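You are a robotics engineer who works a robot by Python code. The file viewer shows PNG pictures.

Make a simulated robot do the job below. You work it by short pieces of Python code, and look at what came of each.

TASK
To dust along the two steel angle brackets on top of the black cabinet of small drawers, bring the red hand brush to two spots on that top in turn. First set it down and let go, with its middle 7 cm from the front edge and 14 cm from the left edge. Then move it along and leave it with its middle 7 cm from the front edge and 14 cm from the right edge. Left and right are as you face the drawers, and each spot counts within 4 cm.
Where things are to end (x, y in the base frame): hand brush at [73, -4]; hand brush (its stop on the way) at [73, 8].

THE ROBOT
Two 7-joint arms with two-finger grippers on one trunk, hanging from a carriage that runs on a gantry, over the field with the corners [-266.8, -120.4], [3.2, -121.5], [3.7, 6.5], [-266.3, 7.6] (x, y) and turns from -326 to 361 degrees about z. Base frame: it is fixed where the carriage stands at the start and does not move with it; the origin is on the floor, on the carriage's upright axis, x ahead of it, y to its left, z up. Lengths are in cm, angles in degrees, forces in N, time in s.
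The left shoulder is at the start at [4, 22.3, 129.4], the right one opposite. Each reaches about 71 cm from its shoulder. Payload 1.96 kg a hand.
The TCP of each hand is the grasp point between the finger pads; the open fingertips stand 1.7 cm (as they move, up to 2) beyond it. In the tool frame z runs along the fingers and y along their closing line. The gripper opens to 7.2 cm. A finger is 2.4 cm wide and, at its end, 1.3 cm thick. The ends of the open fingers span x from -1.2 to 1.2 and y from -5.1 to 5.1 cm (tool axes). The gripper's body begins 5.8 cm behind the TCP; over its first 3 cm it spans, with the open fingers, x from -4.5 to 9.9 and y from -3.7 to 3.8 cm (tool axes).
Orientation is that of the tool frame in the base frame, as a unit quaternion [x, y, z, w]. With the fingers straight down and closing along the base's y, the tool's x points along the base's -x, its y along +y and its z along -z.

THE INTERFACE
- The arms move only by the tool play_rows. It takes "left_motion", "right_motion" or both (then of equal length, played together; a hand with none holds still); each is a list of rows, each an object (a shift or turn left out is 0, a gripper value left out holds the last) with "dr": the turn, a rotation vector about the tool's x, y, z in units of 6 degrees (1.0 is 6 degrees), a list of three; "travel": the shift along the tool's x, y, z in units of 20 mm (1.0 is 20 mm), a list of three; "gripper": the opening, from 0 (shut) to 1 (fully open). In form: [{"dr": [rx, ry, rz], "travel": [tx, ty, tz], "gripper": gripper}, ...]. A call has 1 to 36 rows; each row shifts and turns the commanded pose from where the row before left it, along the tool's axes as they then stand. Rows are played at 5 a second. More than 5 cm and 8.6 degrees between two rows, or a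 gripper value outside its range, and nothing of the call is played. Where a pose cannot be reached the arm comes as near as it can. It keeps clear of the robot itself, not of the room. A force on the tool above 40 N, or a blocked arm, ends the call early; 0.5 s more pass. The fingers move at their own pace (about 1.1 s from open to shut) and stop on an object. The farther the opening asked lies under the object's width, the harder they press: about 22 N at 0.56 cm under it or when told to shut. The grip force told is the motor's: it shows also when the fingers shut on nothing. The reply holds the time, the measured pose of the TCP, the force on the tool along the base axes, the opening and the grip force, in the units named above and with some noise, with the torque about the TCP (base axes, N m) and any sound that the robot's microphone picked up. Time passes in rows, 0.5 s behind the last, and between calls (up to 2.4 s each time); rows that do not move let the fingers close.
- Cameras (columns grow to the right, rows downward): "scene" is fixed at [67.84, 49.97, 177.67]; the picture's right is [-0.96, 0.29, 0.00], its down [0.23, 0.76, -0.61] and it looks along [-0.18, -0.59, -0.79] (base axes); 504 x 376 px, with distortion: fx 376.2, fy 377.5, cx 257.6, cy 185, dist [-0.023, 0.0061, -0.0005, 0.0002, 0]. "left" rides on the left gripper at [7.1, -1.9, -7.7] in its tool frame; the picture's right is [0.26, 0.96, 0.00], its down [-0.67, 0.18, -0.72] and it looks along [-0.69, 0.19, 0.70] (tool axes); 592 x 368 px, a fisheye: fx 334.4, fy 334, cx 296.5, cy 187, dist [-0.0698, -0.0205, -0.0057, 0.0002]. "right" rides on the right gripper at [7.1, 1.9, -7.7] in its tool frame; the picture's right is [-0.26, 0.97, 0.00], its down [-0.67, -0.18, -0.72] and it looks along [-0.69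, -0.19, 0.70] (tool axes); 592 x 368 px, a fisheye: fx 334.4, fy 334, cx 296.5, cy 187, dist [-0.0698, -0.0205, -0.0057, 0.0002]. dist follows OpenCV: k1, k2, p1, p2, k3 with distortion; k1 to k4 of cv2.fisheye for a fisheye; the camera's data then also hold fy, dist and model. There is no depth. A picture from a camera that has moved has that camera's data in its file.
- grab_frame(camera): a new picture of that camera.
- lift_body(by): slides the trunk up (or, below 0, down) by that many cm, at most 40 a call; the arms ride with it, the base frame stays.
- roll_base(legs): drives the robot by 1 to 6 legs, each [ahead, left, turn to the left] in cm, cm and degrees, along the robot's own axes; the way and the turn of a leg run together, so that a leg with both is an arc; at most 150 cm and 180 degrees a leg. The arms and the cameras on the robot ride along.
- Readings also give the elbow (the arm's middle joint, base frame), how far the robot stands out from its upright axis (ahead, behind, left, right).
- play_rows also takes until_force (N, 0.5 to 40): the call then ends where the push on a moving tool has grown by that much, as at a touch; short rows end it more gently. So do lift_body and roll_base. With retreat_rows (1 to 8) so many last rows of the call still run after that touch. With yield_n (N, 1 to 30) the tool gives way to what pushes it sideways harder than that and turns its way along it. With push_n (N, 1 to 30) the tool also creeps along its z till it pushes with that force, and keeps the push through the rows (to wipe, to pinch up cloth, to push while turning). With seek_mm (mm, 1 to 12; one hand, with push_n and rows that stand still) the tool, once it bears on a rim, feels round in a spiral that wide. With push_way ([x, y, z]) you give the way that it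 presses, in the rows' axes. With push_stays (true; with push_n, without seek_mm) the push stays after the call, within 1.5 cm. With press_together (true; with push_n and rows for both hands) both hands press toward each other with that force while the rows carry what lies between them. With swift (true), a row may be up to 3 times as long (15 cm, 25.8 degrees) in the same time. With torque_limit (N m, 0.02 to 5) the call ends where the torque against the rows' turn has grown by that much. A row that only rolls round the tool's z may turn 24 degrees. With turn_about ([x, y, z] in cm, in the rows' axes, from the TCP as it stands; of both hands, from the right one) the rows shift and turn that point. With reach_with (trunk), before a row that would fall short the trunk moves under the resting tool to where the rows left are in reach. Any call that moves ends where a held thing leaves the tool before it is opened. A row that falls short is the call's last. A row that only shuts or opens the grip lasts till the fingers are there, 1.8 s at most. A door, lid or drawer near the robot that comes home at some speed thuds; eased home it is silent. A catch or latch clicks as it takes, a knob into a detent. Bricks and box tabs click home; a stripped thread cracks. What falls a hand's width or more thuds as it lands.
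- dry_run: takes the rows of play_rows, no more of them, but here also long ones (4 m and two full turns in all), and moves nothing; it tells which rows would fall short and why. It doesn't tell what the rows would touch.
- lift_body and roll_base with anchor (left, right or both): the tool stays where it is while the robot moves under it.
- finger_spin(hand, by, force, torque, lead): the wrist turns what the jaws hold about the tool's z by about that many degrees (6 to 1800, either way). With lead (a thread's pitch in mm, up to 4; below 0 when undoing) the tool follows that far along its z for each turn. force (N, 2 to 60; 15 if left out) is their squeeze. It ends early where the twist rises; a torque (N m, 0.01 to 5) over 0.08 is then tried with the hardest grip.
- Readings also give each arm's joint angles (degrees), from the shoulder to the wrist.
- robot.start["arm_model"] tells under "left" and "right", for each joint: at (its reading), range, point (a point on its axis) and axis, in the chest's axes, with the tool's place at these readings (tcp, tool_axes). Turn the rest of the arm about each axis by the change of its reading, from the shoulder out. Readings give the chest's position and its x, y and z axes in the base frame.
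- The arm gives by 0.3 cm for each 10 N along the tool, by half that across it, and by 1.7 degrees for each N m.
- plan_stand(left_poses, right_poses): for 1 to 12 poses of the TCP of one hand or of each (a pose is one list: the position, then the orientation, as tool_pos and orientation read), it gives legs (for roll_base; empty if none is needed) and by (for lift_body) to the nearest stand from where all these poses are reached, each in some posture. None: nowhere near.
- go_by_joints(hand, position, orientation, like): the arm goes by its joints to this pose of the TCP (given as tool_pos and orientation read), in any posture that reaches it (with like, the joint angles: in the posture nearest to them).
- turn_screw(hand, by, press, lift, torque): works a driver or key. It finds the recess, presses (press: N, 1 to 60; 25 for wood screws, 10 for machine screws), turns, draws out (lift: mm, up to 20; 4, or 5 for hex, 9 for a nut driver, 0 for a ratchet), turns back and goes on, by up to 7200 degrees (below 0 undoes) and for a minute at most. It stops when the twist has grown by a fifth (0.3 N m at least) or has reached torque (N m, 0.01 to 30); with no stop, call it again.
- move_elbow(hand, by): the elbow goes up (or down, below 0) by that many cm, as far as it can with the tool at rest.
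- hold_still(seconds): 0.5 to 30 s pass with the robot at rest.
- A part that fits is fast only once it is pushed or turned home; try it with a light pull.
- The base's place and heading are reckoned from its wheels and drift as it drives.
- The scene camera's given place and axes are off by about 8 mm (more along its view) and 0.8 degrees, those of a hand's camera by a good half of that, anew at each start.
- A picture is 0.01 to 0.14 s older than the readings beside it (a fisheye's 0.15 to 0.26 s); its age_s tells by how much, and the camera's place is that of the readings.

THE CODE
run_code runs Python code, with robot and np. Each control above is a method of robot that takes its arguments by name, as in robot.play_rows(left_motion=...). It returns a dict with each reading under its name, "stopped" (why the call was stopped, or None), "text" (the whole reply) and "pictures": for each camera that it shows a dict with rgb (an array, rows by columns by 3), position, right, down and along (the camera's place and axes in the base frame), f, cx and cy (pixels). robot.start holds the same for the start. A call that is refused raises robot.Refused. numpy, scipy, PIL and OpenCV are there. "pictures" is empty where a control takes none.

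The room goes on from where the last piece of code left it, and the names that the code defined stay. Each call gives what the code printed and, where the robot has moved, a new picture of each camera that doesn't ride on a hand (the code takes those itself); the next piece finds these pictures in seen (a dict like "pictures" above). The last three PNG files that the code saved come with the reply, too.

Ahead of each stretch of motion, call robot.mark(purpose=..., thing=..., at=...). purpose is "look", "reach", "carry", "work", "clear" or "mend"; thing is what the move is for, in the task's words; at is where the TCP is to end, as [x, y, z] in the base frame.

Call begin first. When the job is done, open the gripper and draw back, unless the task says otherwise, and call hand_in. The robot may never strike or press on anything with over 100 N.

Request:
begin()

```text
The code runs in /workdir/runs/start0.
t: 0.0
left_tool_pos: [37.16, 17.29, 133.99]
left_orientation: [0.001, 1.0, 0.0, 0.0]
left_force: [0.2, -0.3, -0.3]
left_torque: [-0.02, 0.0, 0.01]
left_width: 7.19
left_grip_force: 0.2
left_joint angles: [164.1, 7.2, 31.2, 88.8, 58.4, -73.2, -28.3]
left_elbow: [13.32, 24.12, 153.71]
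right_tool_pos: [30.15, -8.02, 137.81]
right_orientation: [0.0, 1.0, 0.001, 0.0]
right_force: [0.2, 0.9, 0.4]
right_torque: [0.01, 0.01, 0.02]
right_width: 7.22
right_grip_force: 0.1
right_joint angles: [169.6, 2.3, 51.1, 88.3, 71.7, -80.1, -21.0]
right_elbow: [10.54, -21.06, 154.8]
trunk travel left (down, up): [-61.7, 22.3]
robot x, y, heading: [-0.09, 0.39, 0.2]
stands out: [41.9, 9.4, 30.5, 28.7]
chest position: [0.12, 0.08, 129.35]
chest axes: [[1.0, 0.0, 0.0], [0.0, 1.0, 0.0], [0.0, 0.0, 1.0]]
at 0 s; pictures: scene
```

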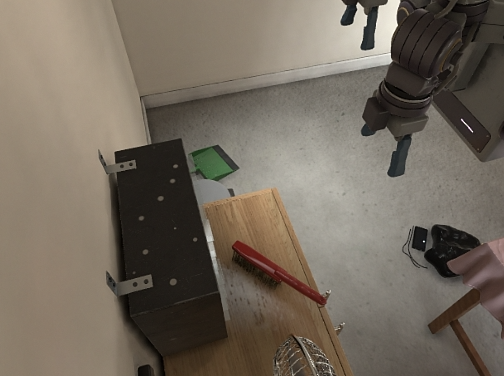

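```python
from PIL import Image
import cv2, json
print(robot.start.keys())
print(json.dumps(robot.start['arm_model'],default=lambda o:o.tolist() if hasattr(o,'tolist') else str(o)))
P={}
for c in ['scene','left','right']:
    r=robot.grab_frame(camera=c)
    p=r['pictures'][c]; P[c]=p
    print(c,{k:v for k,v in p.items() if k!='rgb'})
Image.fromarray(P['scene']['rgb']).resize((1512,1128),Image.LANCZOS).save('s.png')
Image.fromarray(P['left']['rgb']).resize((1184,736),Image.LANCZOS).save('l.png')
Image.fromarray(P['right']['rgb']).resize((1184,736),Image.LANCZOS).save('r.png')
```

```text
dict_keys(['stopped', 'text', 't', 'left_tool_pos', 'left_orientation', 'left_force', 'left_torque', 'left_width', 'left_grip_force', 'left_joint angles', 'left_elbow', 'right_tool_pos', 'right_orientation', 'right_force', 'right_torque', 'right_width', 'right_grip_force', 'right_joint angles', 'right_elbow', 'trunk travel left (down, up)', 'robot x, y, heading', 'stands out', 'chest position', 'chest axes', 'pictures', 'arm_model'])
{"left": {"at": [164.11, 7.25, 31.24, 88.8, 58.4, -73.23, -28.31], "range": [[-66.0, 170.0], [-23.0, 147.0], [-147.0, 147.0], [2.0, 144.0], [-84.0, 84.0], [-115.0, 115.0], [-172.0, 172.0]], "point": [[4.0, 15.79, 0.0], [4.0, 22.27, 0.0], [6.12, 23.25, 7.46], [13.41, 24.13, 24.39], [31.37, 14.07, 23.97], [37.22, 17.22, 21.96], [37.22, 17.22, 16.46]], "axis": [[0.0, -1.0, 0.0], [-0.9618, 0.0, 0.2737], [-0.2715, -0.1261, -0.9541], [0.4693, 0.8482, -0.2457], [0.2539, 0.1369, 0.9575], [0.4745, -0.8803, 0.0], [-0.0001, 0.0, 1.0]], "slides": [false, false, false, false, false, false, false], "tcp": [37.22, 17.22, 4.66], "tool_axes": [[-1.0, -0.0003, -0.0001], [-0.0003, 1.0, 0.0], [0.0001, 0.0, -1.0]]}, "right": {"at": [169.6, 2.33, 51.06, 88.33, 71.73, -80.05, -21.01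], "range": [[-66.0, 170.0], [-23.0, 147.0], [-147.0, 147.0], [2.0, 144.0], [-84.0, 84.0], [-115.0, 115.0], [-172.0, 172.0]], "point": [[4.0, -15.79, 0.0], [4.0, -22.27, 0.0], [5.41, -22.59, 7.69], [10.43, -21.17, 25.38], [23.71, -5.52, 27.02], [30.09, -7.97, 25.81], [30.09, -7.96, 20.31]], "axis": [[0.0, -1.0, 0.0], [0.9836, 0.0, -0.1806], [0.1804, -0.0406, 0.9828], [-0.7605, 0.6279, 0.1655], [-0.1621, 0.0633, -0.9847], [-0.3588, -0.9334, -0.0009], [-0.0009, 0.0013, -1.0]], "slides": [false, false, false, false, false, false, false], "tcp": [30.08, -7.95, 8.51], "tool_axes": [[-1.0, 0.0002, 0.0009], [0.0002, 1.0, 0.0013], [-0.0009, 0.0013, -1.0]]}}
scene {'position': array([ 67.84,  49.97, 177.67]), 'right': array([-0.9574,  0.2889,  0.    ]), 'down': array([ 0.2287,  0.7578, -0.6112]), 'along': array([-0.1766, -0.5851, -0.7915]), 'f': 376.2, 'cx': 257.6, 'cy': 185.0, 'fy': 377.5, 'dist': array([-0.023 ,  0.0061, -0.0005,  0.0002,  0.    ]), 'model': 'radial', 'age_s': 0.072}
left {'position': array([ 30.07,  15.26, 141.73]), 'right': array([-2.629e-01,  9.648e-01,  3.000e-04]), 'down': array([0.6742, 0.1835, 0.7153]), 'along': array([ 0.6901,  0.1883, -0.6988]), 'f': 334.4, 'cx': 296.5, 'cy': 187.0, 'fy': 334.0, 'dist': array([-0.0698, -0.0205, -0.0057,  0.0002]), 'model': 'fisheye', 'age_s': 0.228}
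right {'position': array([ 22.83,  -5.96, 145.54]), 'right': array([0.2623, 0.965 , 0.002 ]), 'down': array([ 0.6744, -0.1848,  0.7149]), 'along': array([ 0.6901, -0.1863, -0.6993]), 'f': 334.4, 'cx': 296.5, 'cy': 187.0, 'fy': 334.0, 'dist': array([-0.0698, -0.0205, -0.0057,  0.0002]), 'model': 'fisheye', 'age_s': 0.189}
at 0 s; pictures: s.png, l.png, r.png
```

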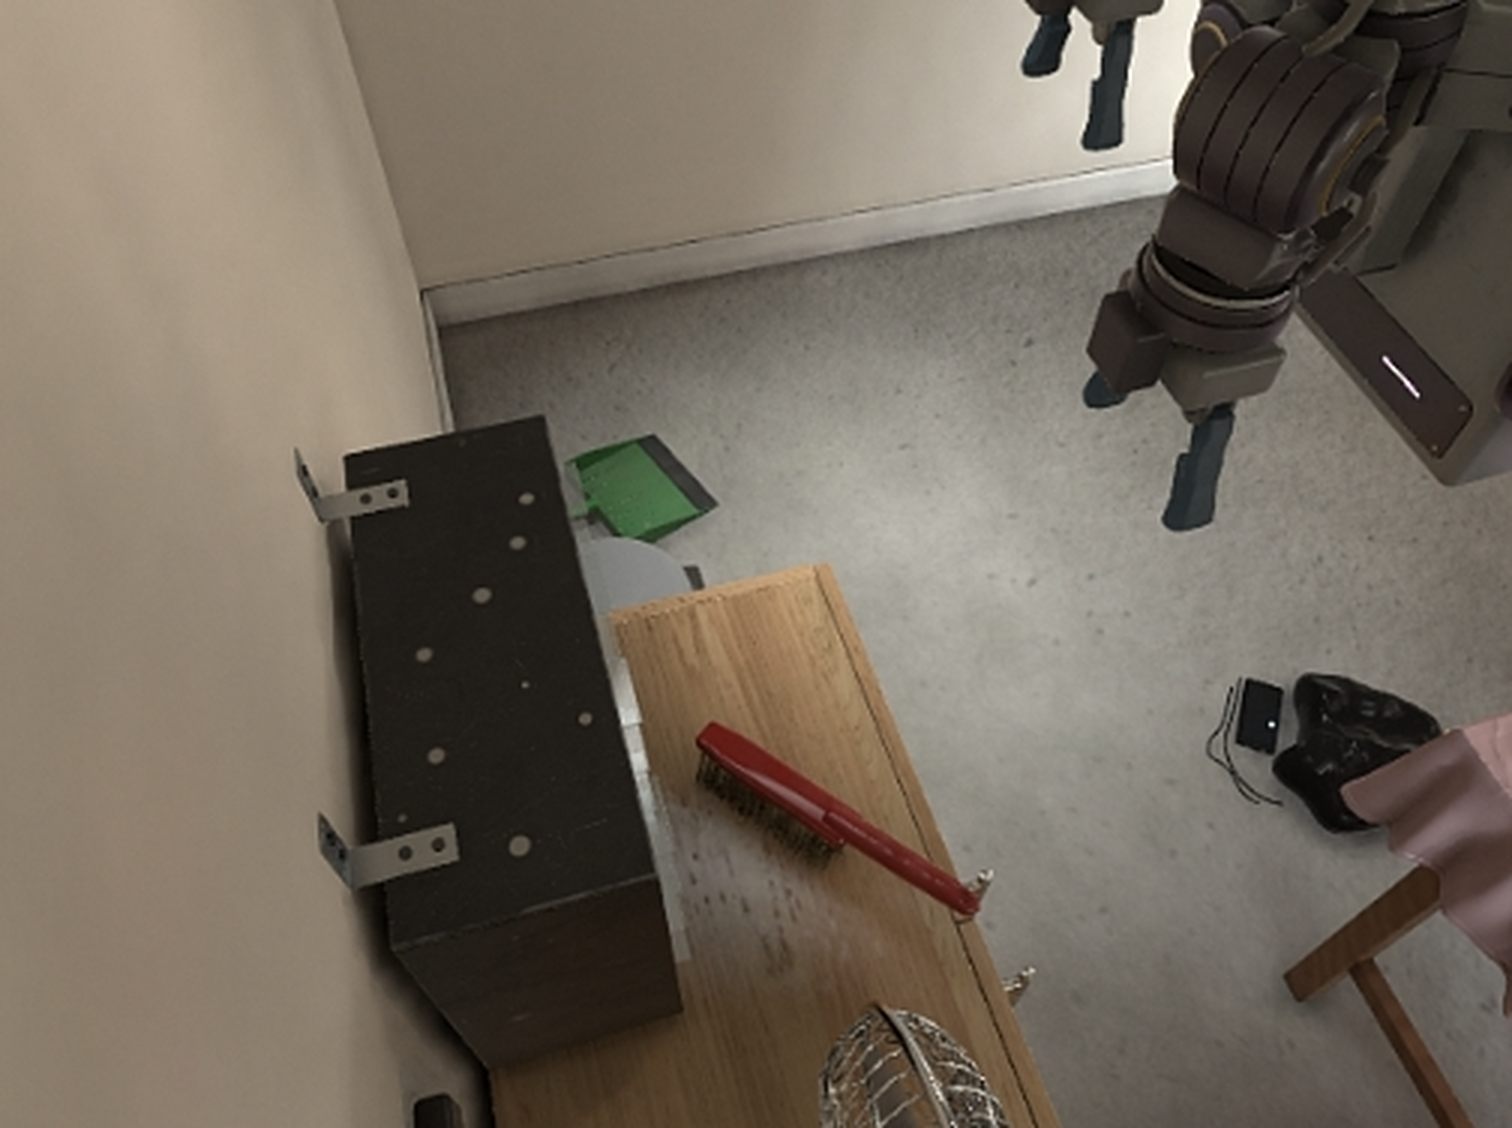

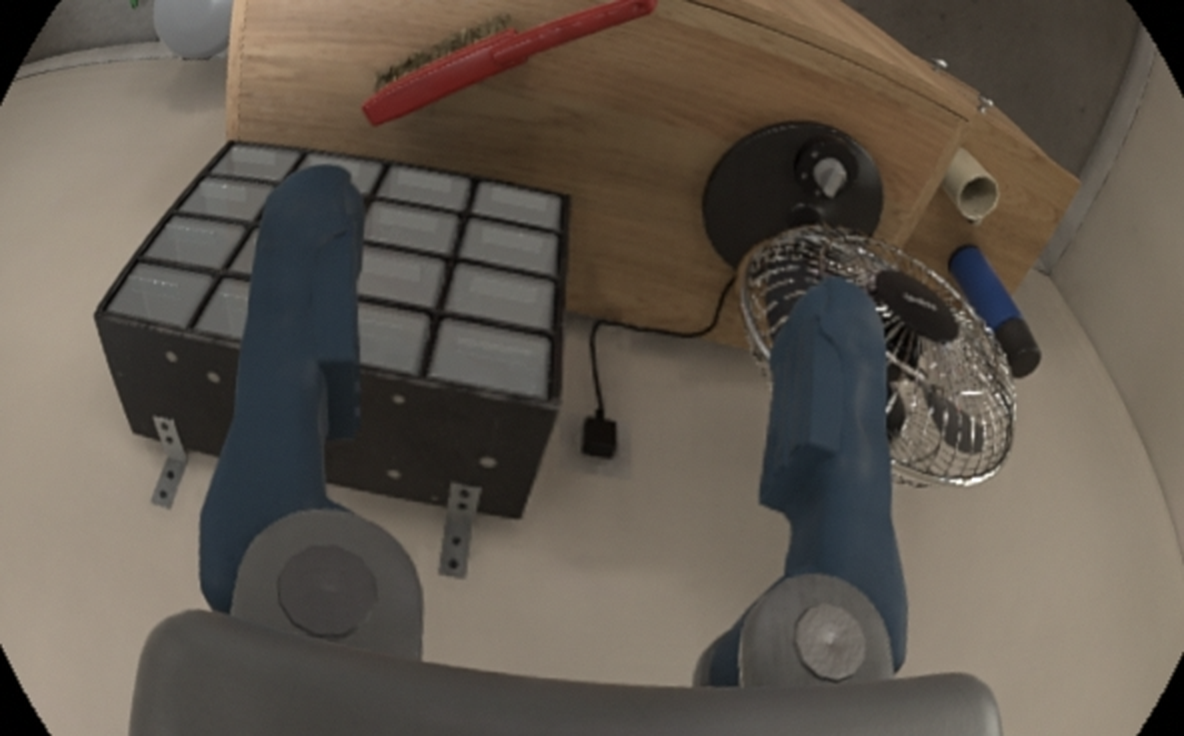

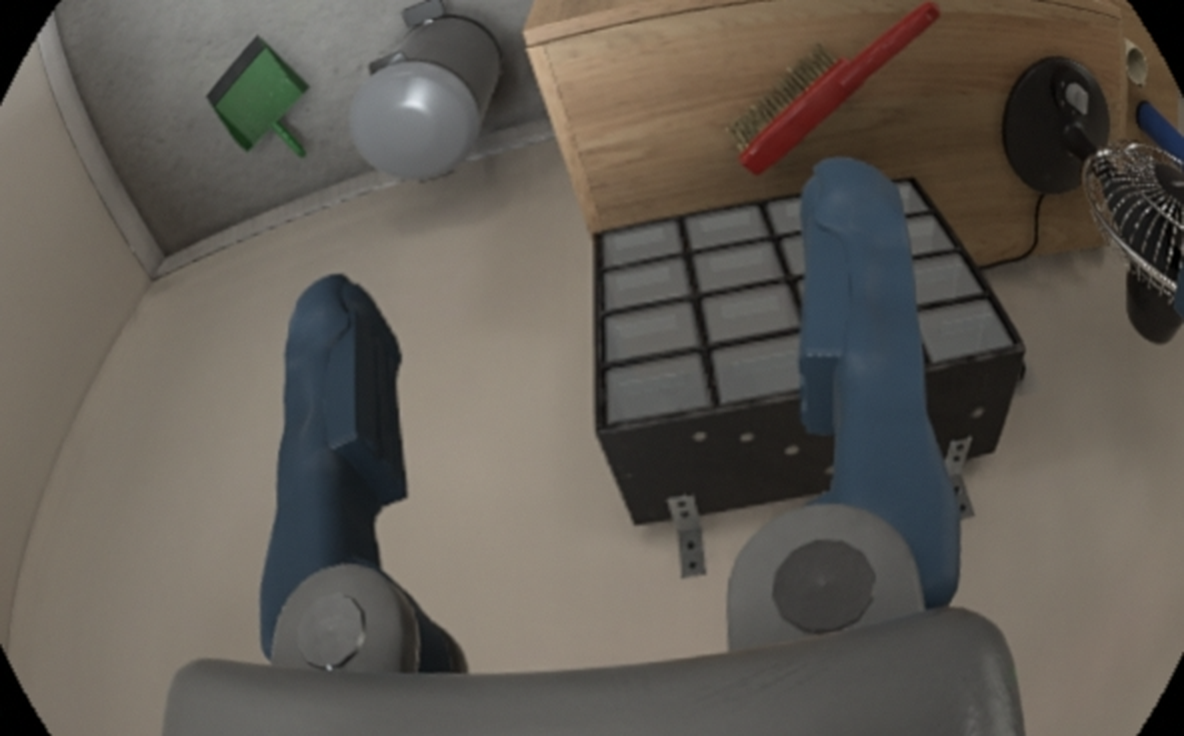

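```python
from scipy.spatial.transform import Rotation as Rot
def Kof(p): return np.array([[p['f'],0,p['cx']],[0,p['fy'],p['cy']],[0,0,1.]])
def ray(p,u,v):
    pt=np.array([[[u,v]]],float)
    if p['model']=='fisheye': n=cv2.fisheye.undistortPoints(pt,Kof(p),np.array(p['dist']).reshape(4,1))[0,0]
    else: n=cv2.undistortPoints(pt,Kof(p),np.array(p['dist']))[0,0]
    d=n[0]*np.array(p['right'])+n[1]*np.array(p['down'])+np.array(p['along'])
    return np.array(p['position'],float),d/np.linalg.norm(d)
def proj(p,X):
    X=np.atleast_2d(np.array(X,float))-p['position']
    c=np.stack([X@p['right'],X@p['down'],X@p['along']],1).reshape(-1,1,3)
    if p['model']=='fisheye': uv,_=cv2.fisheye.projectPoints(c,np.zeros(3),np.zeros(3),Kof(p),np.array(p['dist']).reshape(4,1))
    else: uv,_=cv2.projectPoints(c,np.zeros(3),np.zeros(3),Kof(p),np.array(p['dist']))
    return uv.reshape(-1,2)
def tri(obs):
    A=np.zeros((3,3));b=np.zeros(3);rs=[]
    for p,u,v in obs:
        o,d=ray(p,u,v);M=np.eye(3)-np.outer(d,d);A+=M;b+=M@o;rs.append((o,M))
    X=np.linalg.solve(A,b)
    return X.round(2),[round(float(np.linalg.norm(M@(X-o))),2) for o,M in rs]
def onz(p,u,v,z):
    o,d=ray(p,u,v);return (o+d*(z-o[2])/d[2]).round(2)
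def S(u,v):return (P['scene'],(u+.5)/3-.5,(v+.5)/3-.5)
def L(u,v):return (P['left'],(u+.5)/2-.5,(v+.5)/2-.5)
def R(u,v):return (P['right'],(u+.5)/2-.5,(v+.5)/2-.5)
f={
'top front right':[S(543,415),L(97,316),R(598,433)],
'top front left':[S(657,874),L(560,405),R(1023,347)],
'top back right':[S(344,457),L(134,433),R(635,524)],
'top back left':[S(391,947),L(522,517),R(993,452)],
'bottom front left':[S(682,1010),L(571,195),R(912,179)],
'spot1':[S(527,498),L(171,356),R(699,436)],
'spot2':[S(518,543),L(213,377),R(746,437)],
'spotL':[S(520,846),L(488,462),R(977,412)],
'brush head end':[S(706,730),L(369,115),R(749,166)],
'brush handle end':[S(977,908),L(655,3),R(936,9)],
'brush neck':[S(830,815),L(522,50),R(848,76)],
'table corner':[S(828,564),R(526,35)],
}
for k,v in f.items(): print(k,*tri(v))
def crop(p,box,s,name):
    Image.fromarray(p['rgb']).crop(box).resize(((box[2]-box[0])*s,(box[3]-box[1])*s),Image.BICUBIC).save(name)
crop(P['scene'],(215,225,345,320),10,'s.png')
crop(P['left'],(165,0,345,80),8,'l.png')
crop(P['right'],(350,0,490,100),9,'r.png')
```

```text
top front right [ 66.46 -18.1  109.61] [1.63, 0.47, 1.18]
top front left [ 66.21  22.35 109.25] [1.1, 0.29, 0.82]
top back right [ 82.78 -18.45 109.32] [1.57, 0.32, 1.29]
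top back left [ 82.65  22.45 109.2 ] [1.29, 0.42, 0.89]
bottom front left [66.29 22.2  79.18] [1.39, 0.53, 0.87]
spot1 [ 69.09  -9.71 109.7 ] [1.45, 0.34, 1.18]
spot2 [ 70.47  -5.6  109.67] [1.37, 0.29, 1.15]
spotL [ 74.15  18.28 109.57] [1.15, 0.18, 0.99]
brush head end [58.07  0.59 85.08] [1.64, 0.39, 1.26]
brush handle end [41.21 23.2  86.74] [1.11, 0.44, 0.67]
brush neck [49.25 12.67 85.44] [2.5, 1.41, 1.17]
table corner [ 39.95 -18.14  80.21] [1.37, 1.37]
at 0 s; pictures: s.png, l.png, r.png
```

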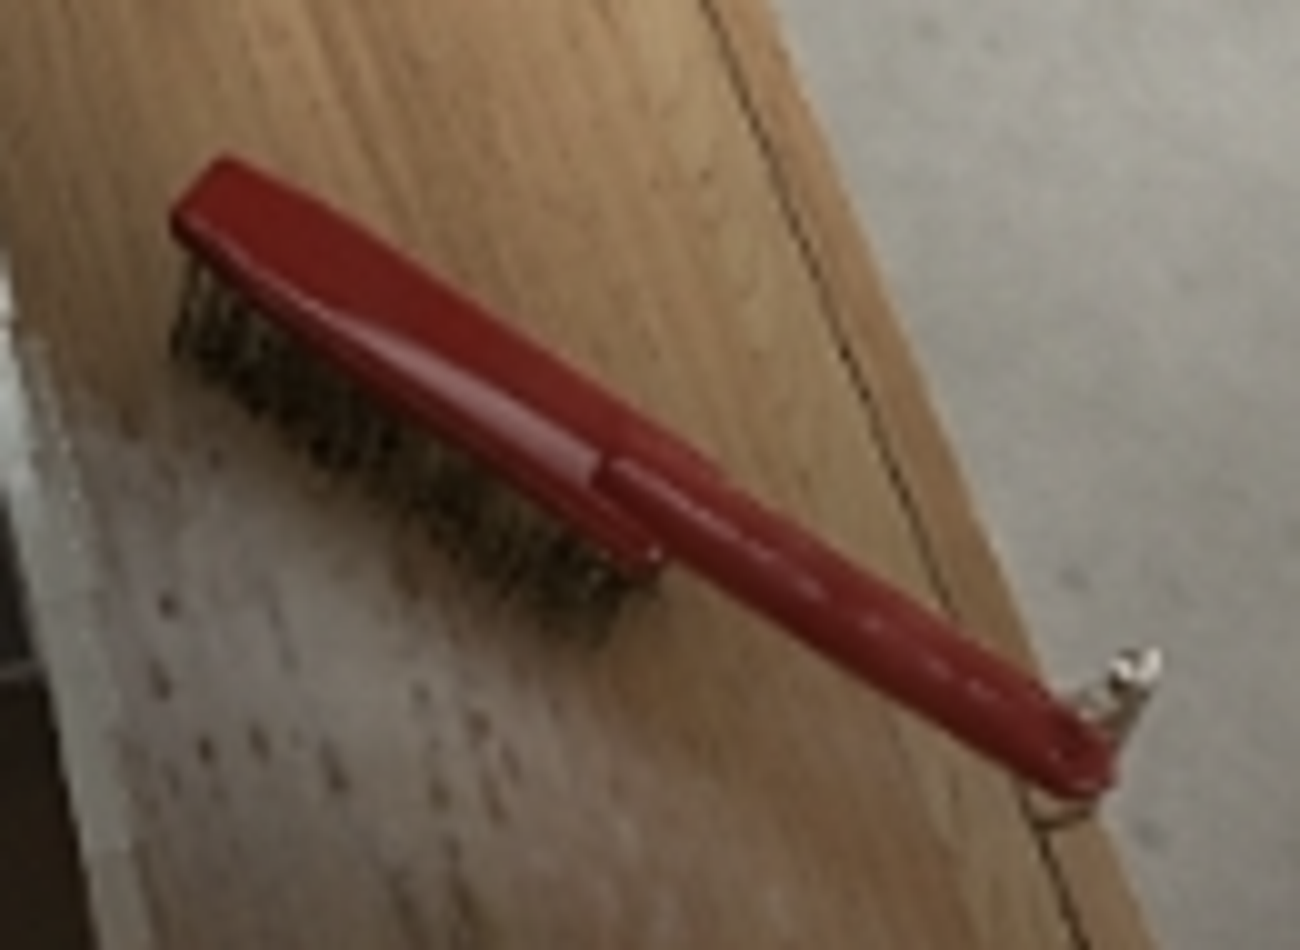

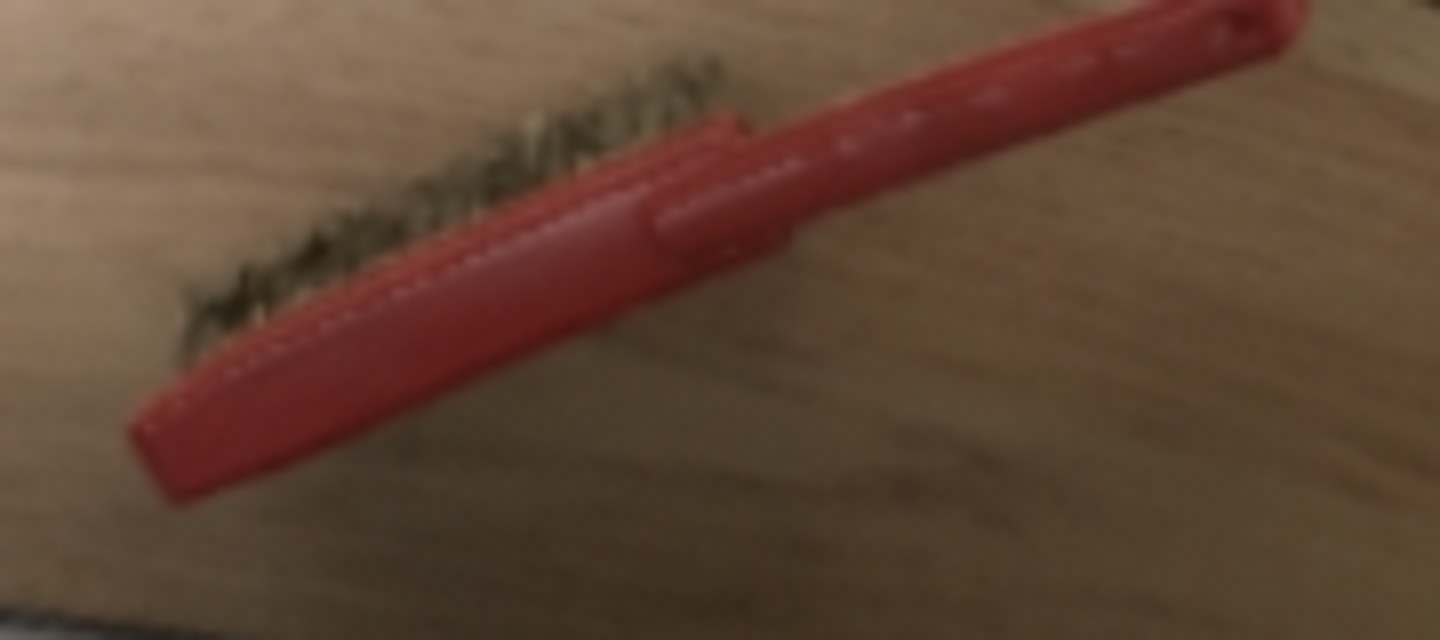

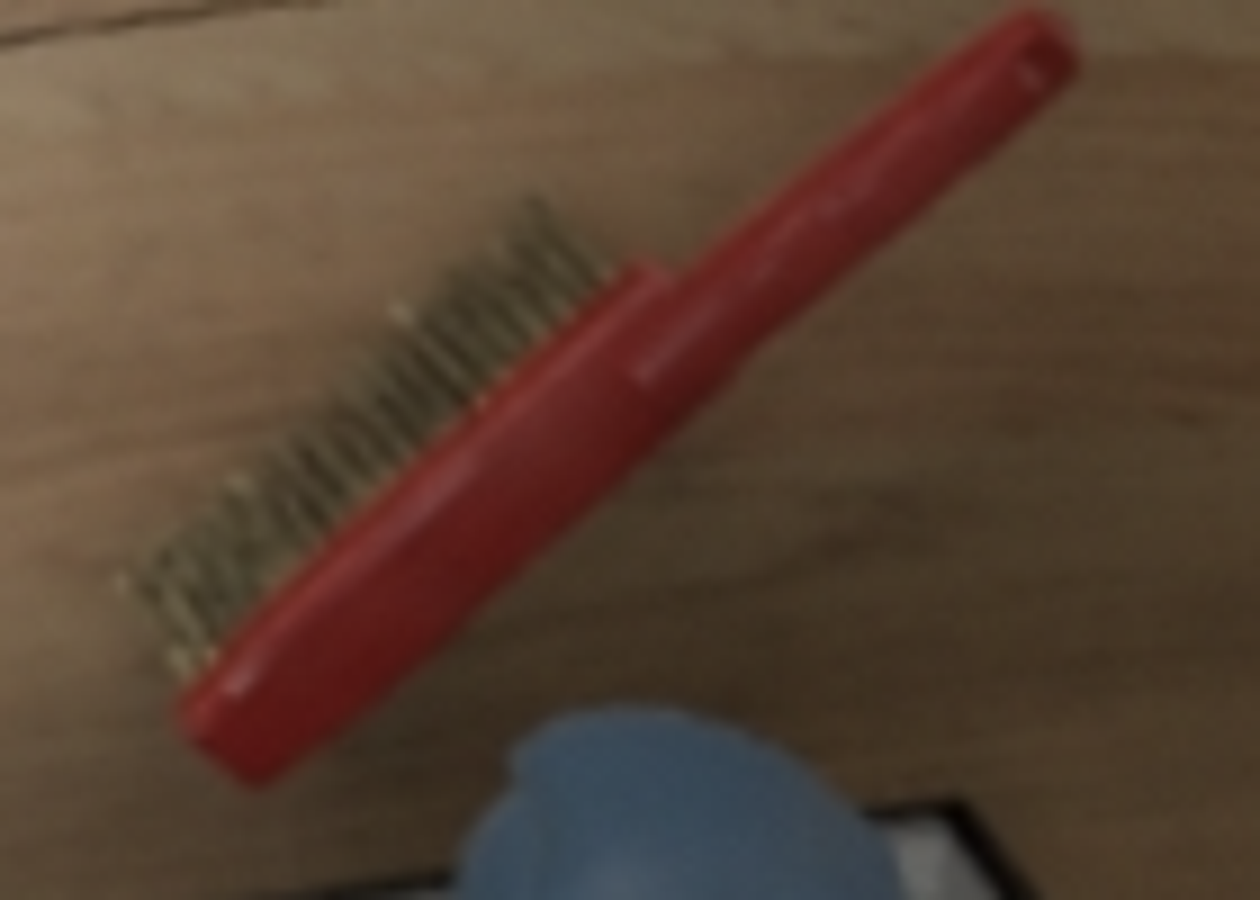

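```python
from scipy.optimize import least_squares
def C(c,box,s):
    return lambda u,v:(P[c],box[0]+(u+.5)/s-.5,box[1]+(v+.5)/s-.5)
Sc=C('scene',(215,225),10);Lc=C('left',(165,0),8);Rc=C('right',(350,0),9)
f2={k:v for k,v in f.items() if not k.startswith('brush')}
f2['head corner near']=[Sc(224,155),Lc(131,432),Rc(192,738)]
f2['head corner far']=[Sc(172,210),Lc(178,504),Rc(258,791)]
f2['handle start']=[Sc(622,450),Lc(658,228),Rc(650,395)]
f2['hole']=[Sc(1075,745),Lc(1243,22),Rc(1043,58)]
f2['spot3']=[S(481,595),R(792,450)]
f2['spot4']=[S(585,718),L(398,399)]
f2['spot5']=[S(436,756),L(394,473)]
f2['bottom front right']=[L(230,141),R(594,234)]
f2['brR hole']=[S(393,492),L(163,424),R(682,504)]
f2['brL hole']=[S(438,844),L(464,493),R(960,447)]
def pert(p,d):
    q=dict(p);Rm=Rot.from_rotvec(np.radians(d[3:])).as_matrix()
    q['position']=p['position']+d[:3]
    for k in('right','down','along'):q[k]=Rm@p[k]
    return q
names=list(f2);cams=['scene','left','right']
def camname(p):
    for c in cams:
        if p is P[c]:return c
X0=np.array([tri(f2[k])[0] for k in names])
sig={'scene':(.6,.6),'left':(.3,.35),'right':(.3,.35)}
def res(x):
    out=[];Q={}
    for i,c in enumerate(cams):
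        d=x[6*i:6*i+6];Q[c]=pert(P[c],d);out+=list(d[:3]/sig[c][0])+list(d[3:]/sig[c][1])
    X=x[18:].reshape(-1,3)
    for k,Xk in zip(names,X):
        for p,u,v in f2[k]: out+=list((proj(Q[camname(p)],Xk)[0]-[u,v])/.7)
    zs=np.array([X[i,2] for i,k in enumerate(names) if k.startswith(('top','spot'))])
    out+=list((zs-zs.mean())/.15)
    return np.array(out)
s=least_squares(res,np.r_[np.zeros(18),X0.ravel()],loss='soft_l1')
print(s.x[:18].reshape(3,6).round(2),s.cost)
for k,X in zip(names,s.x[18:].reshape(-1,3)):print(k,X.round(2))
Q={c:pert(P[c],s.x[6*i:6*i+6]) for i,c in enumerate(cams)}
print('fan knob',tri([L(829,177),R(1077,98)]), 'fan cage', tri([L(918,302),R(1182,182)]))
def qdown(a):
    x=np.array([np.cos(np.radians(a)),np.sin(np.radians(a)),0]);z=np.array([0,0,-1.]);return Rot.from_matrix(np.c_[x,np.cross(z,x),z])
def pose(p,a):return list(map(float,p))+list(map(float,qdown(a).as_quat()))
poses=[pose([51,10,84],127),pose([53,10,118],115),pose([73,6,119],93),pose([73,6,114],93),pose([73,-6,114],93),pose([73,-6,122],93)]
print(robot.plan_stand(left_poses=poses)['text'])
```

```text
[[-0.23 -0.07 -0.47  1.06  0.39 -0.02]
 [ 0.05  0.42 -0.07  0.13 -0.08 -0.08]
 [ 0.   -0.35  0.19 -0.11 -0.22  0.02]] 12.83746113351311
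top front right [ 66.33 -17.63 109.21]
top front left [ 66.22  22.94 109.08]
top back right [ 82.41 -17.82 109.13]
top back left [ 82.52  22.95 109.15]
bottom front left [66.4  22.98 78.48]
spot1 [ 69.03  -9.24 109.28]
spot2 [ 70.42  -5.12 109.28]
spotL [ 74.16  18.81 109.3 ]
table corner [ 39.75 -18.02  78.09]
head corner near [57.49  0.44 84.35]
head corner far [59.28  1.81 84.35]
handle start [49.82 12.21 85.34]
hole [41.7  23.05 85.91]
spot3 [ 73.74  -0.99 109.27]
spot4 [ 68.47  11.02 109.3 ]
spot5 [ 78.46  11.02 109.26]
bottom front right [ 66.7  -18.07  77.86]
brR hole [ 78.86 -12.47 109.62]
brL hole [ 78.96  17.43 109.7 ]
fan knob (array([52.29, 45.7 , 85.3 ]), [0.19, 0.19]) fan cage (array([ 49.36,  44.33, 108.56]), [0.34, 0.34])
legs: [[3.69, -7.36, 0.0], [0.0, 0.0, -60.0]]
by: 0.0
at 0 s; pictures: scene
```

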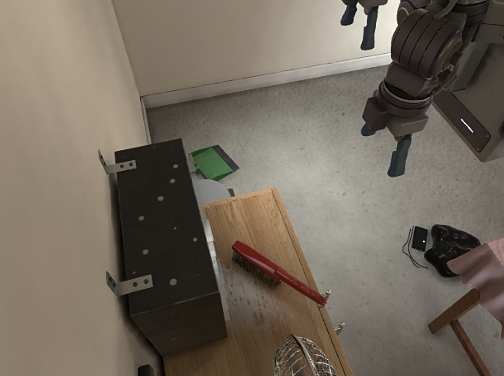

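```python
AM=robot.start['arm_model']['left']
def fk(q,allp=False):
    T=np.eye(4);pts=[]
    for i in range(7):
        a=np.array(AM['axis'][i]);p=np.array(AM['point'][i])
        pts.append(T[:3,:3]@p+T[:3,3])
        Rm=Rot.from_rotvec(a/np.linalg.norm(a)*np.radians(q[i]-AM['at'][i])).as_matrix()
        M=np.eye(4);M[:3,:3]=Rm;M[:3,3]=p-Rm@p;T=T@M
    pos=T[:3,:3]@np.array(AM['tcp'])+T[:3,3];Rm=T[:3,:3]@np.array(AM['tool_axes']).T
    return (pos,Rm,pts) if allp else (pos,Rm)
lo,hi=np.array(AM['range']).T
def ik(p,Rt,stand,q0):
    Rz=Rot.from_euler('z',stand[2],degrees=True).as_matrix();c=np.array([stand[0],stand[1],stand[3]])
    pc=Rz.T@(np.array(p)-c);Rc_=Rz.T@Rt.as_matrix()
    def r(q):
        a,b=fk(q);return np.r_[(a-pc)*10,Rot.from_matrix(b@Rc_.T).as_rotvec()*300,(q-q0)*.01,((q-(lo+hi)/2)/((hi-lo)/2))**5*.5]
    s=least_squares(r,np.clip(q0,lo+.1,hi-.1),bounds=(lo,hi))
    a,b,pts=fk(s.x,True)
    return s.x,np.linalg.norm(a-pc),Rz@pts[3]+c
for stand in [(3.4,-7,-60,129.35),(3.4,-5,-70,129.35),(3.4,-5,-65,120)]:
    print(stand);q=np.array(AM['at'])
    for p,a in [([42,-12,122],123),([49,8,102],127),([51,10,84],127),([53,10,105],120),([56,9,118],110),([73,6,119],93),([73,6,114],93),([73,-6,114],93),([73,-6,122],93),([58,-6,126],93)]:
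        q,e,el=ik(p,qdown(a),stand,q);print(p,q.round(0),round(e,2),el.round(0))
```

```text
(3.4, -7, -60, 129.35)
[42, -12, 122] [170.  58.  40. 137.  84. -41. -25.] 2.05 [ 45.   7. 144.]
[49, 8, 102] [165.  42. -72. 131.  -2.  -5. -69.] 0.0 [ 44.   6. 146.]
[51, 10, 84] [153.  86. -52.  97.  10.   3. -80.] 0.0 [ 48.  13. 128.]
[53, 10, 105] [157.  36. -76. 122. -15. -17. -74.] 0.0 [ 44.   2. 147.]
[56, 9, 118] [156.  16. -87. 115. -33. -42. -74.] 0.0 [ 38.  -3. 151.]
[73, 6, 119] [150.  46. -63.  57. -26. -69. -74.] 0.0 [ 47.   3. 143.]
[73, 6, 114] [144.  49. -61.  59. -27. -61. -73.] 0.0 [ 48.   2. 141.]
[73, -6, 114] [134.  40. -44.  59. -23. -62. -62.] 0.0 [ 48.  -3. 141.]
[73, -6, 122] [142.  38. -46.  53. -23. -74. -61.] 0.0 [ 47.  -2. 144.]
[58, -6, 126] [159.   3. -65. 104. -35. -59. -59.] 0.0 [ 33.  -6. 153.]
(3.4, -5, -70, 129.35)
[42, -12, 122] [170.  60.  39. 142.  84. -40. -11.] 5.87 [ 48.   2. 143.]
[49, 8, 102] [164.  44. -89. 131. -16.  -4. -71.] 0.0 [ 46.   1. 146.]
[51, 10, 84] [153.  85. -70.  97.  -7.   3. -72.] 0.0 [ 51.   7. 129.]
[53, 10, 105] [151.  41. -93. 122. -32. -15. -73.] 0.0 [ 47.  -3. 145.]
[56, 9, 118] [ 151.   24. -105.  115.  -47.  -39.  -73.] 0.0 [ 41.  -7. 150.]
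[73, 6, 119] [161.  50. -84.  58. -38. -66. -68.] 0.0 [ 48.   2. 143.]
[73, 6, 114] [153.  54. -82.  59. -41. -58. -66.] 0.0 [ 49.   1. 141.]
[73, -6, 114] [140.  45. -63.  62. -38. -57. -54.] 0.0 [ 49.  -5. 141.]
[73, -6, 122] [151.  42. -66.  56. -38. -71. -52.] 0.0 [ 47.  -3. 144.]
[58, -6, 126] [154.   5. -84. 106. -50. -56. -57.] 0.0 [ 34. -10. 152.]
(3.4, -5, -65, 120)
[42, -12, 122] [170.  43.  39. 120.  84. -53. -29.] 7.68 [ 43.   3. 140.]
[49, 8, 102] [170.  19. -84. 137.  -9. -23. -69.] 0.0 [ 37.   2. 143.]
[51, 10, 84] [150.  62. -69. 116. -11.   1. -68.] 0.0 [ 50.   6. 128.]
[53, 10, 105] [154.  20. -94. 125. -33. -32. -70.] 0.0 [ 40.  -4. 141.]
[56, 9, 118] [ 158.   10. -102.  107.  -49.  -58.  -63.] 0.0 [ 36.  -4. 144.]
[73, 6, 119] [163.  45. -69.  46. -27. -86. -71.] 0.0 [ 46.   4. 135.]
[73, 6, 114] [159.  46. -72.  54. -31. -75. -69.] 0.0 [ 47.   3. 135.]
[73, -6, 114] [147.  39. -53.  54. -27. -75. -58.] 0.0 [ 47.  -2. 135.]
[73, -6, 122] [150.  41. -48.  38. -19. -93. -62.] 0.0 [ 47.  -1. 135.]
[58, -6, 126] [170.   5. -66.  90. -38. -79. -50.] 0.0 [ 32.  -2. 145.]
at 0 s; pictures: none, as the robot has not moved
```

```python
robot.mark(purpose='reach',thing='red hand brush',at=[51,10.5,83.8])
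r=robot.roll_base(legs=[[3.4,-7.3,0],[0,0,-60]])
print(r['text'])
g=robot.grab_frame(camera='left');P1=g['pictures']['left'];last=g
Image.fromarray(P1['rgb']).resize((1184,736),Image.LANCZOS).save('l.png')
print(g.keys())
```

```text
t: 3.6
left_tool_pos: [37.18, -30.53, 133.99]
left_orientation: [0.496, 0.869, -0.002, 0.0]
left_force: [-0.2, -0.4, -0.7]
left_torque: [-0.01, 0.01, 0.03]
left_width: 7.19
left_grip_force: 0.1
left_joint angles: [164.1, 7.2, 31.2, 88.8, 58.4, -73.3, -28.3]
left_elbow: [31.06, -6.64, 153.91]
right_tool_pos: [11.78, -37.2, 137.93]
right_orientation: [0.496, 0.868, 0.001, 0.001]
right_force: [0.3, 0.1, -0.8]
right_torque: [0.02, -0.01, 0.02]
right_width: 7.22
right_grip_force: 0.1
right_joint angles: [169.6, 2.4, 51.1, 88.3, 71.7, -80.0, -21.0]
right_elbow: [-9.58, -26.72, 154.72]
trunk travel left (down, up): [-61.7, 22.3]
robot x, y, heading: [3.62, -6.98, -59.6]
stands out: [41.9, 9.4, 30.5, 28.8]
chest position: [3.4, -7.3, 129.31]
chest axes: [[0.5075, -0.8616, 0.0], [0.8616, 0.5075, 0.0], [0.0, 0.0, 1.0]]
dict_keys(['stopped', 'text', 'taken', 'pictures'])
at 4 s; pictures: scene, l.png
```

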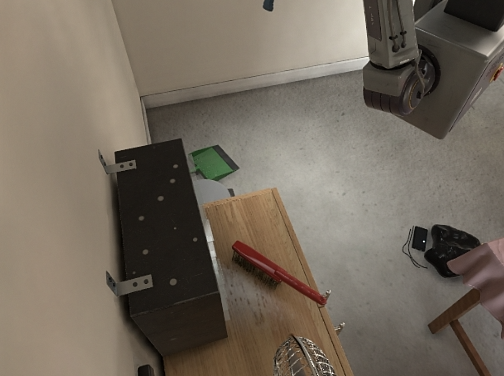

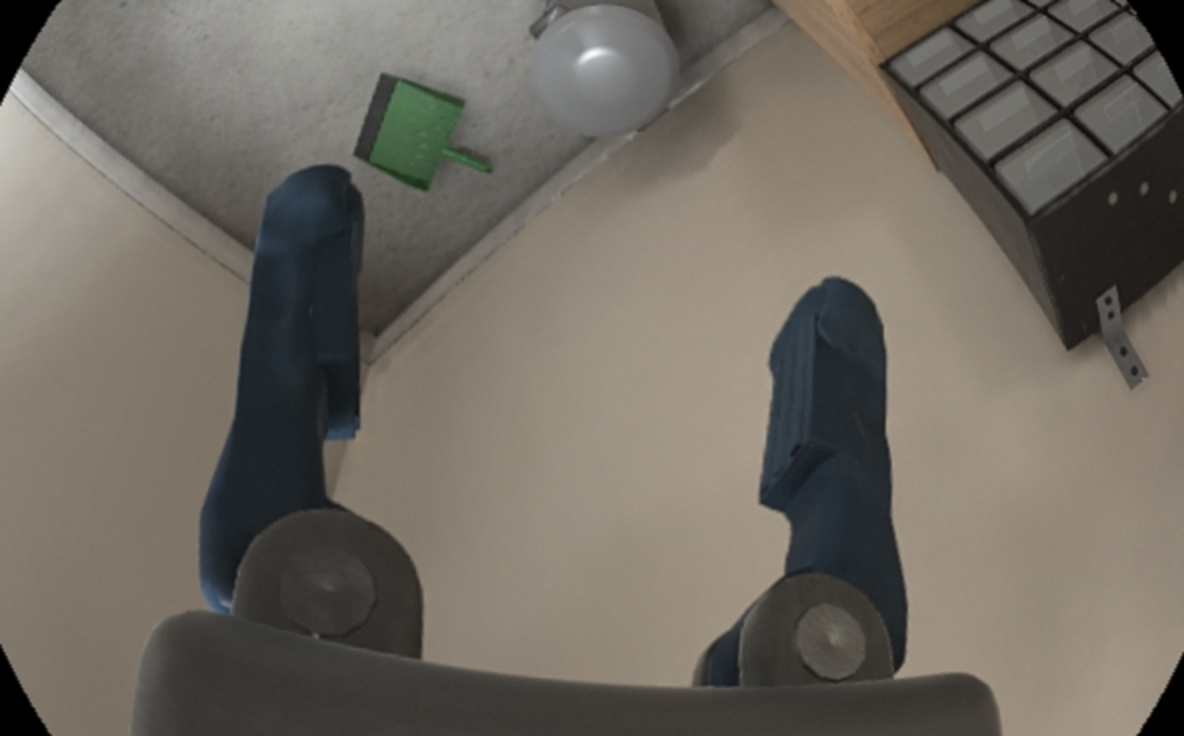

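```python
from scipy.interpolate import CubicSpline, PchipInterpolator
last=r
def cur():
    return np.array(last['left_tool_pos'],float),Rot.from_quat(last['left_orientation'])
def yaw(Rr):
    x=Rr.as_matrix()[:,0];return np.degrees(np.arctan2(x[1],x[0]))
def path(wps,n,grip=None,start=None,ease=True,interp=PchipInterpolator):
    p0,R0=cur() if start is None else start
    W=np.array([list(p0)+[yaw(R0)]]+[list(w) for w in wps],float)
    d=np.r_[0,np.cumsum(np.linalg.norm(np.diff(W[:,:3],axis=0),axis=1)+1e-6)]
    sp=interp(d,W)
    t=(np.arange(n)+.5)/n
    v=np.minimum(1,np.minimum(t,1-t)/.22+.1) if ease else np.ones(n)
    ss=np.cumsum(v)/v.sum()*d[-1]
    rows=[];p,Rr=p0,R0;pts=[]
    for i,s_ in enumerate(ss):
        w=sp(s_);Rn=qdown(w[3])
        row={'travel':(Rr.inv().apply(w[:3]-p)/2).tolist(),'dr':(np.degrees((Rr.inv()*Rn).as_rotvec())/6).tolist()}
        if grip is not None: row['gripper']=grip
        rows.append(row);p,Rr=w[:3],Rn;pts.append(w)
    return rows,np.array(pts)
rows,pts=path([[50,-12,119,123],[52.5,5,104,126],[51.55,10.1,94,127.3]],20,interp=CubicSpline)
print(pts.round(1))
print(robot.dry_run(left_motion=rows)['text'])
```

```text
[[ 37.7 -30.2 133.5 120.6]
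 [ 38.8 -29.4 132.5 120.7]
 [ 40.4 -28.1 131.1 120.8]
 [ 42.4 -26.1 129.2 121. ]
 [ 44.3 -23.7 127.2 121.3]
 [ 46.1 -21.  125.2 121.7]
 [ 47.6 -18.1 123.2 122.1]
 [ 48.9 -15.2 121.2 122.5]
 [ 49.9 -12.2 119.1 123. ]
 [ 50.8  -9.1 117.  123.4]
 [ 51.5  -6.1 114.8 123.9]
 [ 52.   -3.2 112.4 124.4]
 [ 52.3  -0.4 110.  124.9]
 [ 52.5   2.2 107.4 125.4]
 [ 52.5   4.6 104.6 125.9]
 [ 52.4   6.7 101.5 126.4]
 [ 52.1   8.3  98.6 126.8]
 [ 51.9   9.3  96.4 127. ]
 [ 51.7   9.9  94.8 127.2]
 [ 51.6  10.1  94.  127.3]]
left hand would fall short: row 9, 10, 11, 12, 13, 14, 15, 16, 17 (row 9: joint 1, 5 at its end (1 is at the shoulder); short by 2.6 cm and 0.0 degrees; another posture of the arm reaches the last pose; with reach_with the robot looks for a place from which the rows are in reach)
at 4 s; pictures: scene
```

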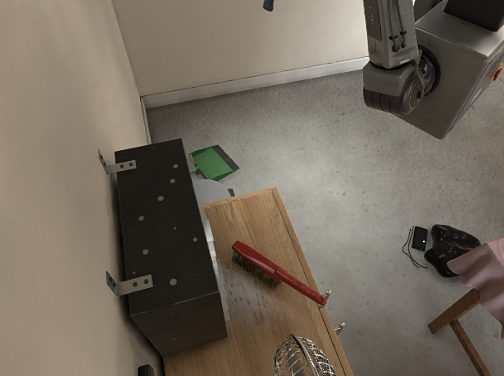

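```python
def longrows(wps,start):
    p,Rr=start;rows=[]
    for w in wps:
        w=np.array(w,float);Rn=qdown(w[3])
        rows.append({'travel':(Rr.inv().apply(w[:3]-p)/2).tolist(),'dr':(np.degrees((Rr.inv()*Rn).as_rotvec())/6).tolist()});p,Rr=w[:3],Rn
    return rows
pre=[51.55,10.1,94,127.3]
later=[[51.55,10.1,83.5,127.3],[52,10,100,120],[56,9,117,105],[73,6,119,93],[73,6,114,93],[73,-6,116,93],[73,-6,122,93],[60,-8,126,93]]
for name,w in {'out':[[52,-16,125,123],[57,0,111,126],pre],'out2':[[53,-19,128,123],[58,-3,118,125],[55,7,104,127],pre],'low':[[43,-22,112,123],[49,-4,99,126],pre],'mid':[[50,-20,118,123],[55,-2,104,126],pre],'straight':[pre]}.items():
    rows,pts=path(w,20,interp=CubicSpline)
    print(name,robot.dry_run(left_motion=rows+longrows(later,(np.array(pre[:3]),qdown(pre[3]))))['text'])
stand=(3.4,-7.3,-59.5,129.31)
q0=np.array(last['left_joint angles'])
Rz=Rot.from_euler('z',stand[2],degrees=True).as_matrix();c=np.array([stand[0],stand[1],stand[3]])
for seed in ([120,40,-20,115,-10,-30,-60],[90,30,-20,115,-30,-40,-60],[150,60,-30,115,20,-10,-70]):
    q1,e,el=ik(pre[:3],qdown(pre[3]),stand,np.array(seed,float));print(q1.round(),e,el.round())
    for t in np.linspace(0,1,6):
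        a,b=fk(q0+(q1-q0)*t);print('   ',(Rz@a+c).round(),(Rz@b)[:,2].round(2))
```

```text
out left hand would fall short: row 9, 10, 11, 12, 13, 14, 15, 16, 17, 18, 19, 20, 21, 22, 23, 24, 25, 28 (row 9: joint 1, 5 at its end (1 is at the shoulder); short by 3.8 cm and 1.0 degrees; another posture of the arm reaches the last pose; with reach_with the robot looks for a place from which the rows are in reach)
out2 left hand would fall short: row 9, 10, 11, 12, 13, 14, 15, 16, 17, 18, 19, 20, 21, 22, 23, 24, 25, 28 (row 9: joint 1, 5 at its end (1 is at the shoulder); short by 2.2 cm and 0.0 degrees; another posture of the arm reaches the last pose; with reach_with the robot looks for a place from which the rows are in reach)
low every row is in reach
mid every row is in reach
straight left hand would fall short: row 10, 11, 12, 13, 14, 15, 16, 17, 18, 19, 20, 21, 22, 23, 24, 25, 26, 27, 28 (row 10: joint 1, 5 at its end (1 is at the shoulder); short by 2.8 cm and 0.0 degrees; another posture of the arm reaches the last pose; with reach_with the robot looks for a place from which the rows are in reach)
[127.  52. -58. 113. -25.  -1. -61.] 0.0001397497839656218 [ 50.   1. 137.]
    [ 37. -31. 134.] [-0.  0. -1.]
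    [ 48. -29. 125.] [ 0.01 -0.   -1.  ]
    [ 55. -23. 114.] [-0.02 -0.01 -1.  ]
    [ 58. -13. 104.] [-0.05 -0.03 -1.  ]
    [56. -2. 97.] [-0.05 -0.04 -1.  ]
    [52. 10. 94.] [-0.  0. -1.]
[110.  45. -57. 112. -41.   2. -55.] 0.00011794740926229895 [ 50.  -3. 134.]
    [ 37. -31. 134.] [-0.  0. -1.]
    [ 48. -29. 123.] [-0.01  0.02 -1.  ]
    [ 54. -24. 111.] [-0.06  0.02 -1.  ]
    [ 56. -14. 101.] [-0.1  -0.01 -0.99]
    [54. -2. 95.] [-0.1  -0.04 -0.99]
    [52. 10. 94.] [-0.  0. -1.]
[147.  59. -62. 114.  -8.  -2. -69.] 0.00016464172619916895 [ 49.   6. 138.]
    [ 37. -31. 134.] [-0.  0. -1.]
    [ 49. -27. 127.] [ 0.03 -0.04 -1.  ]
    [ 57. -20. 118.] [ 0.04 -0.05 -1.  ]
    [ 60. -11. 108.] [ 0.02 -0.06 -1.  ]
    [ 58.  -1. 100.] [ 0.01 -0.05 -1.  ]
    [52. 10. 94.] [-0.  0. -1.]
at 4 s; pictures: scene
```

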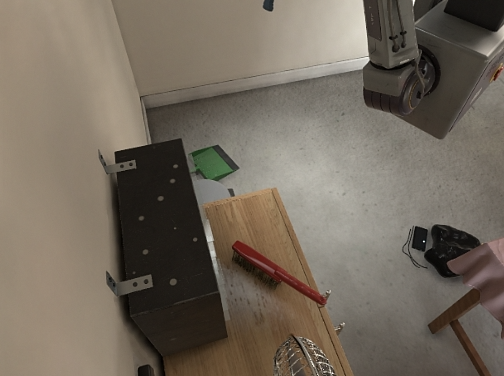

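```python
rows,pts=path([[44,-21.5,112.5,123],[50,-4,99.5,126],pre],20,grip=1.0,interp=CubicSpline)
t=robot.dry_run(left_motion=rows)['text'];print(t,pts[:,2].min(),max(np.linalg.norm(x['travel'])*2 for x in rows))
if t.startswith('every'):
    robot.mark(purpose='reach',thing='red hand brush',at=[51.5,10.1,83.6])
    last=robot.play_rows(left_motion=rows);print(last['text'])
    P2=robot.grab_frame(camera='left')['pictures']['left']
    Image.fromarray(P2['rgb']).resize((1776,1104),Image.LANCZOS).save('l.png')
```

```text
every row is in reach 94.0 3.8261873804101523
t: 8.0
left_tool_pos: [51.67, 10.15, 94.42]
left_orientation: [0.446, 0.895, 0.0, -0.001]
left_force: [0.4, 1.2, 0.6]
left_torque: [0.01, -0.01, 0.01]
left_width: 7.19
left_grip_force: 0.1
left_joint angles: [147.9, 57.9, -62.8, 114.1, -8.2, -3.0, -68.9]
left_elbow: [48.32, 6.19, 138.71]
right_tool_pos: [11.81, -37.19, 137.93]
right_orientation: [0.496, 0.868, 0.001, 0.001]
right_force: [0.0, -0.2, -0.1]
right_torque: [0.0, 0.02, 0.01]
right_width: 7.22
right_grip_force: 0.0
right_joint angles: [169.6, 2.3, 51.1, 88.3, 71.8, -80.1, -21.1]
right_elbow: [-9.78, -27.19, 154.56]
left joints allow a turn about the tool's z of: [110.0, -240.0]
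trunk travel left (down, up): [-61.7, 22.3]
robot x, y, heading: [3.62, -6.98, -59.5]
stands out: [34.6, 9.4, 55.7, 28.7]
chest position: [3.41, -7.3, 129.3]
chest axes: [[0.5083, -0.8612, 0.0], [0.8612, 0.5083, 0.0], [0.0, 0.0, 1.0]]
at 8 s; pictures: scene, l.png
```

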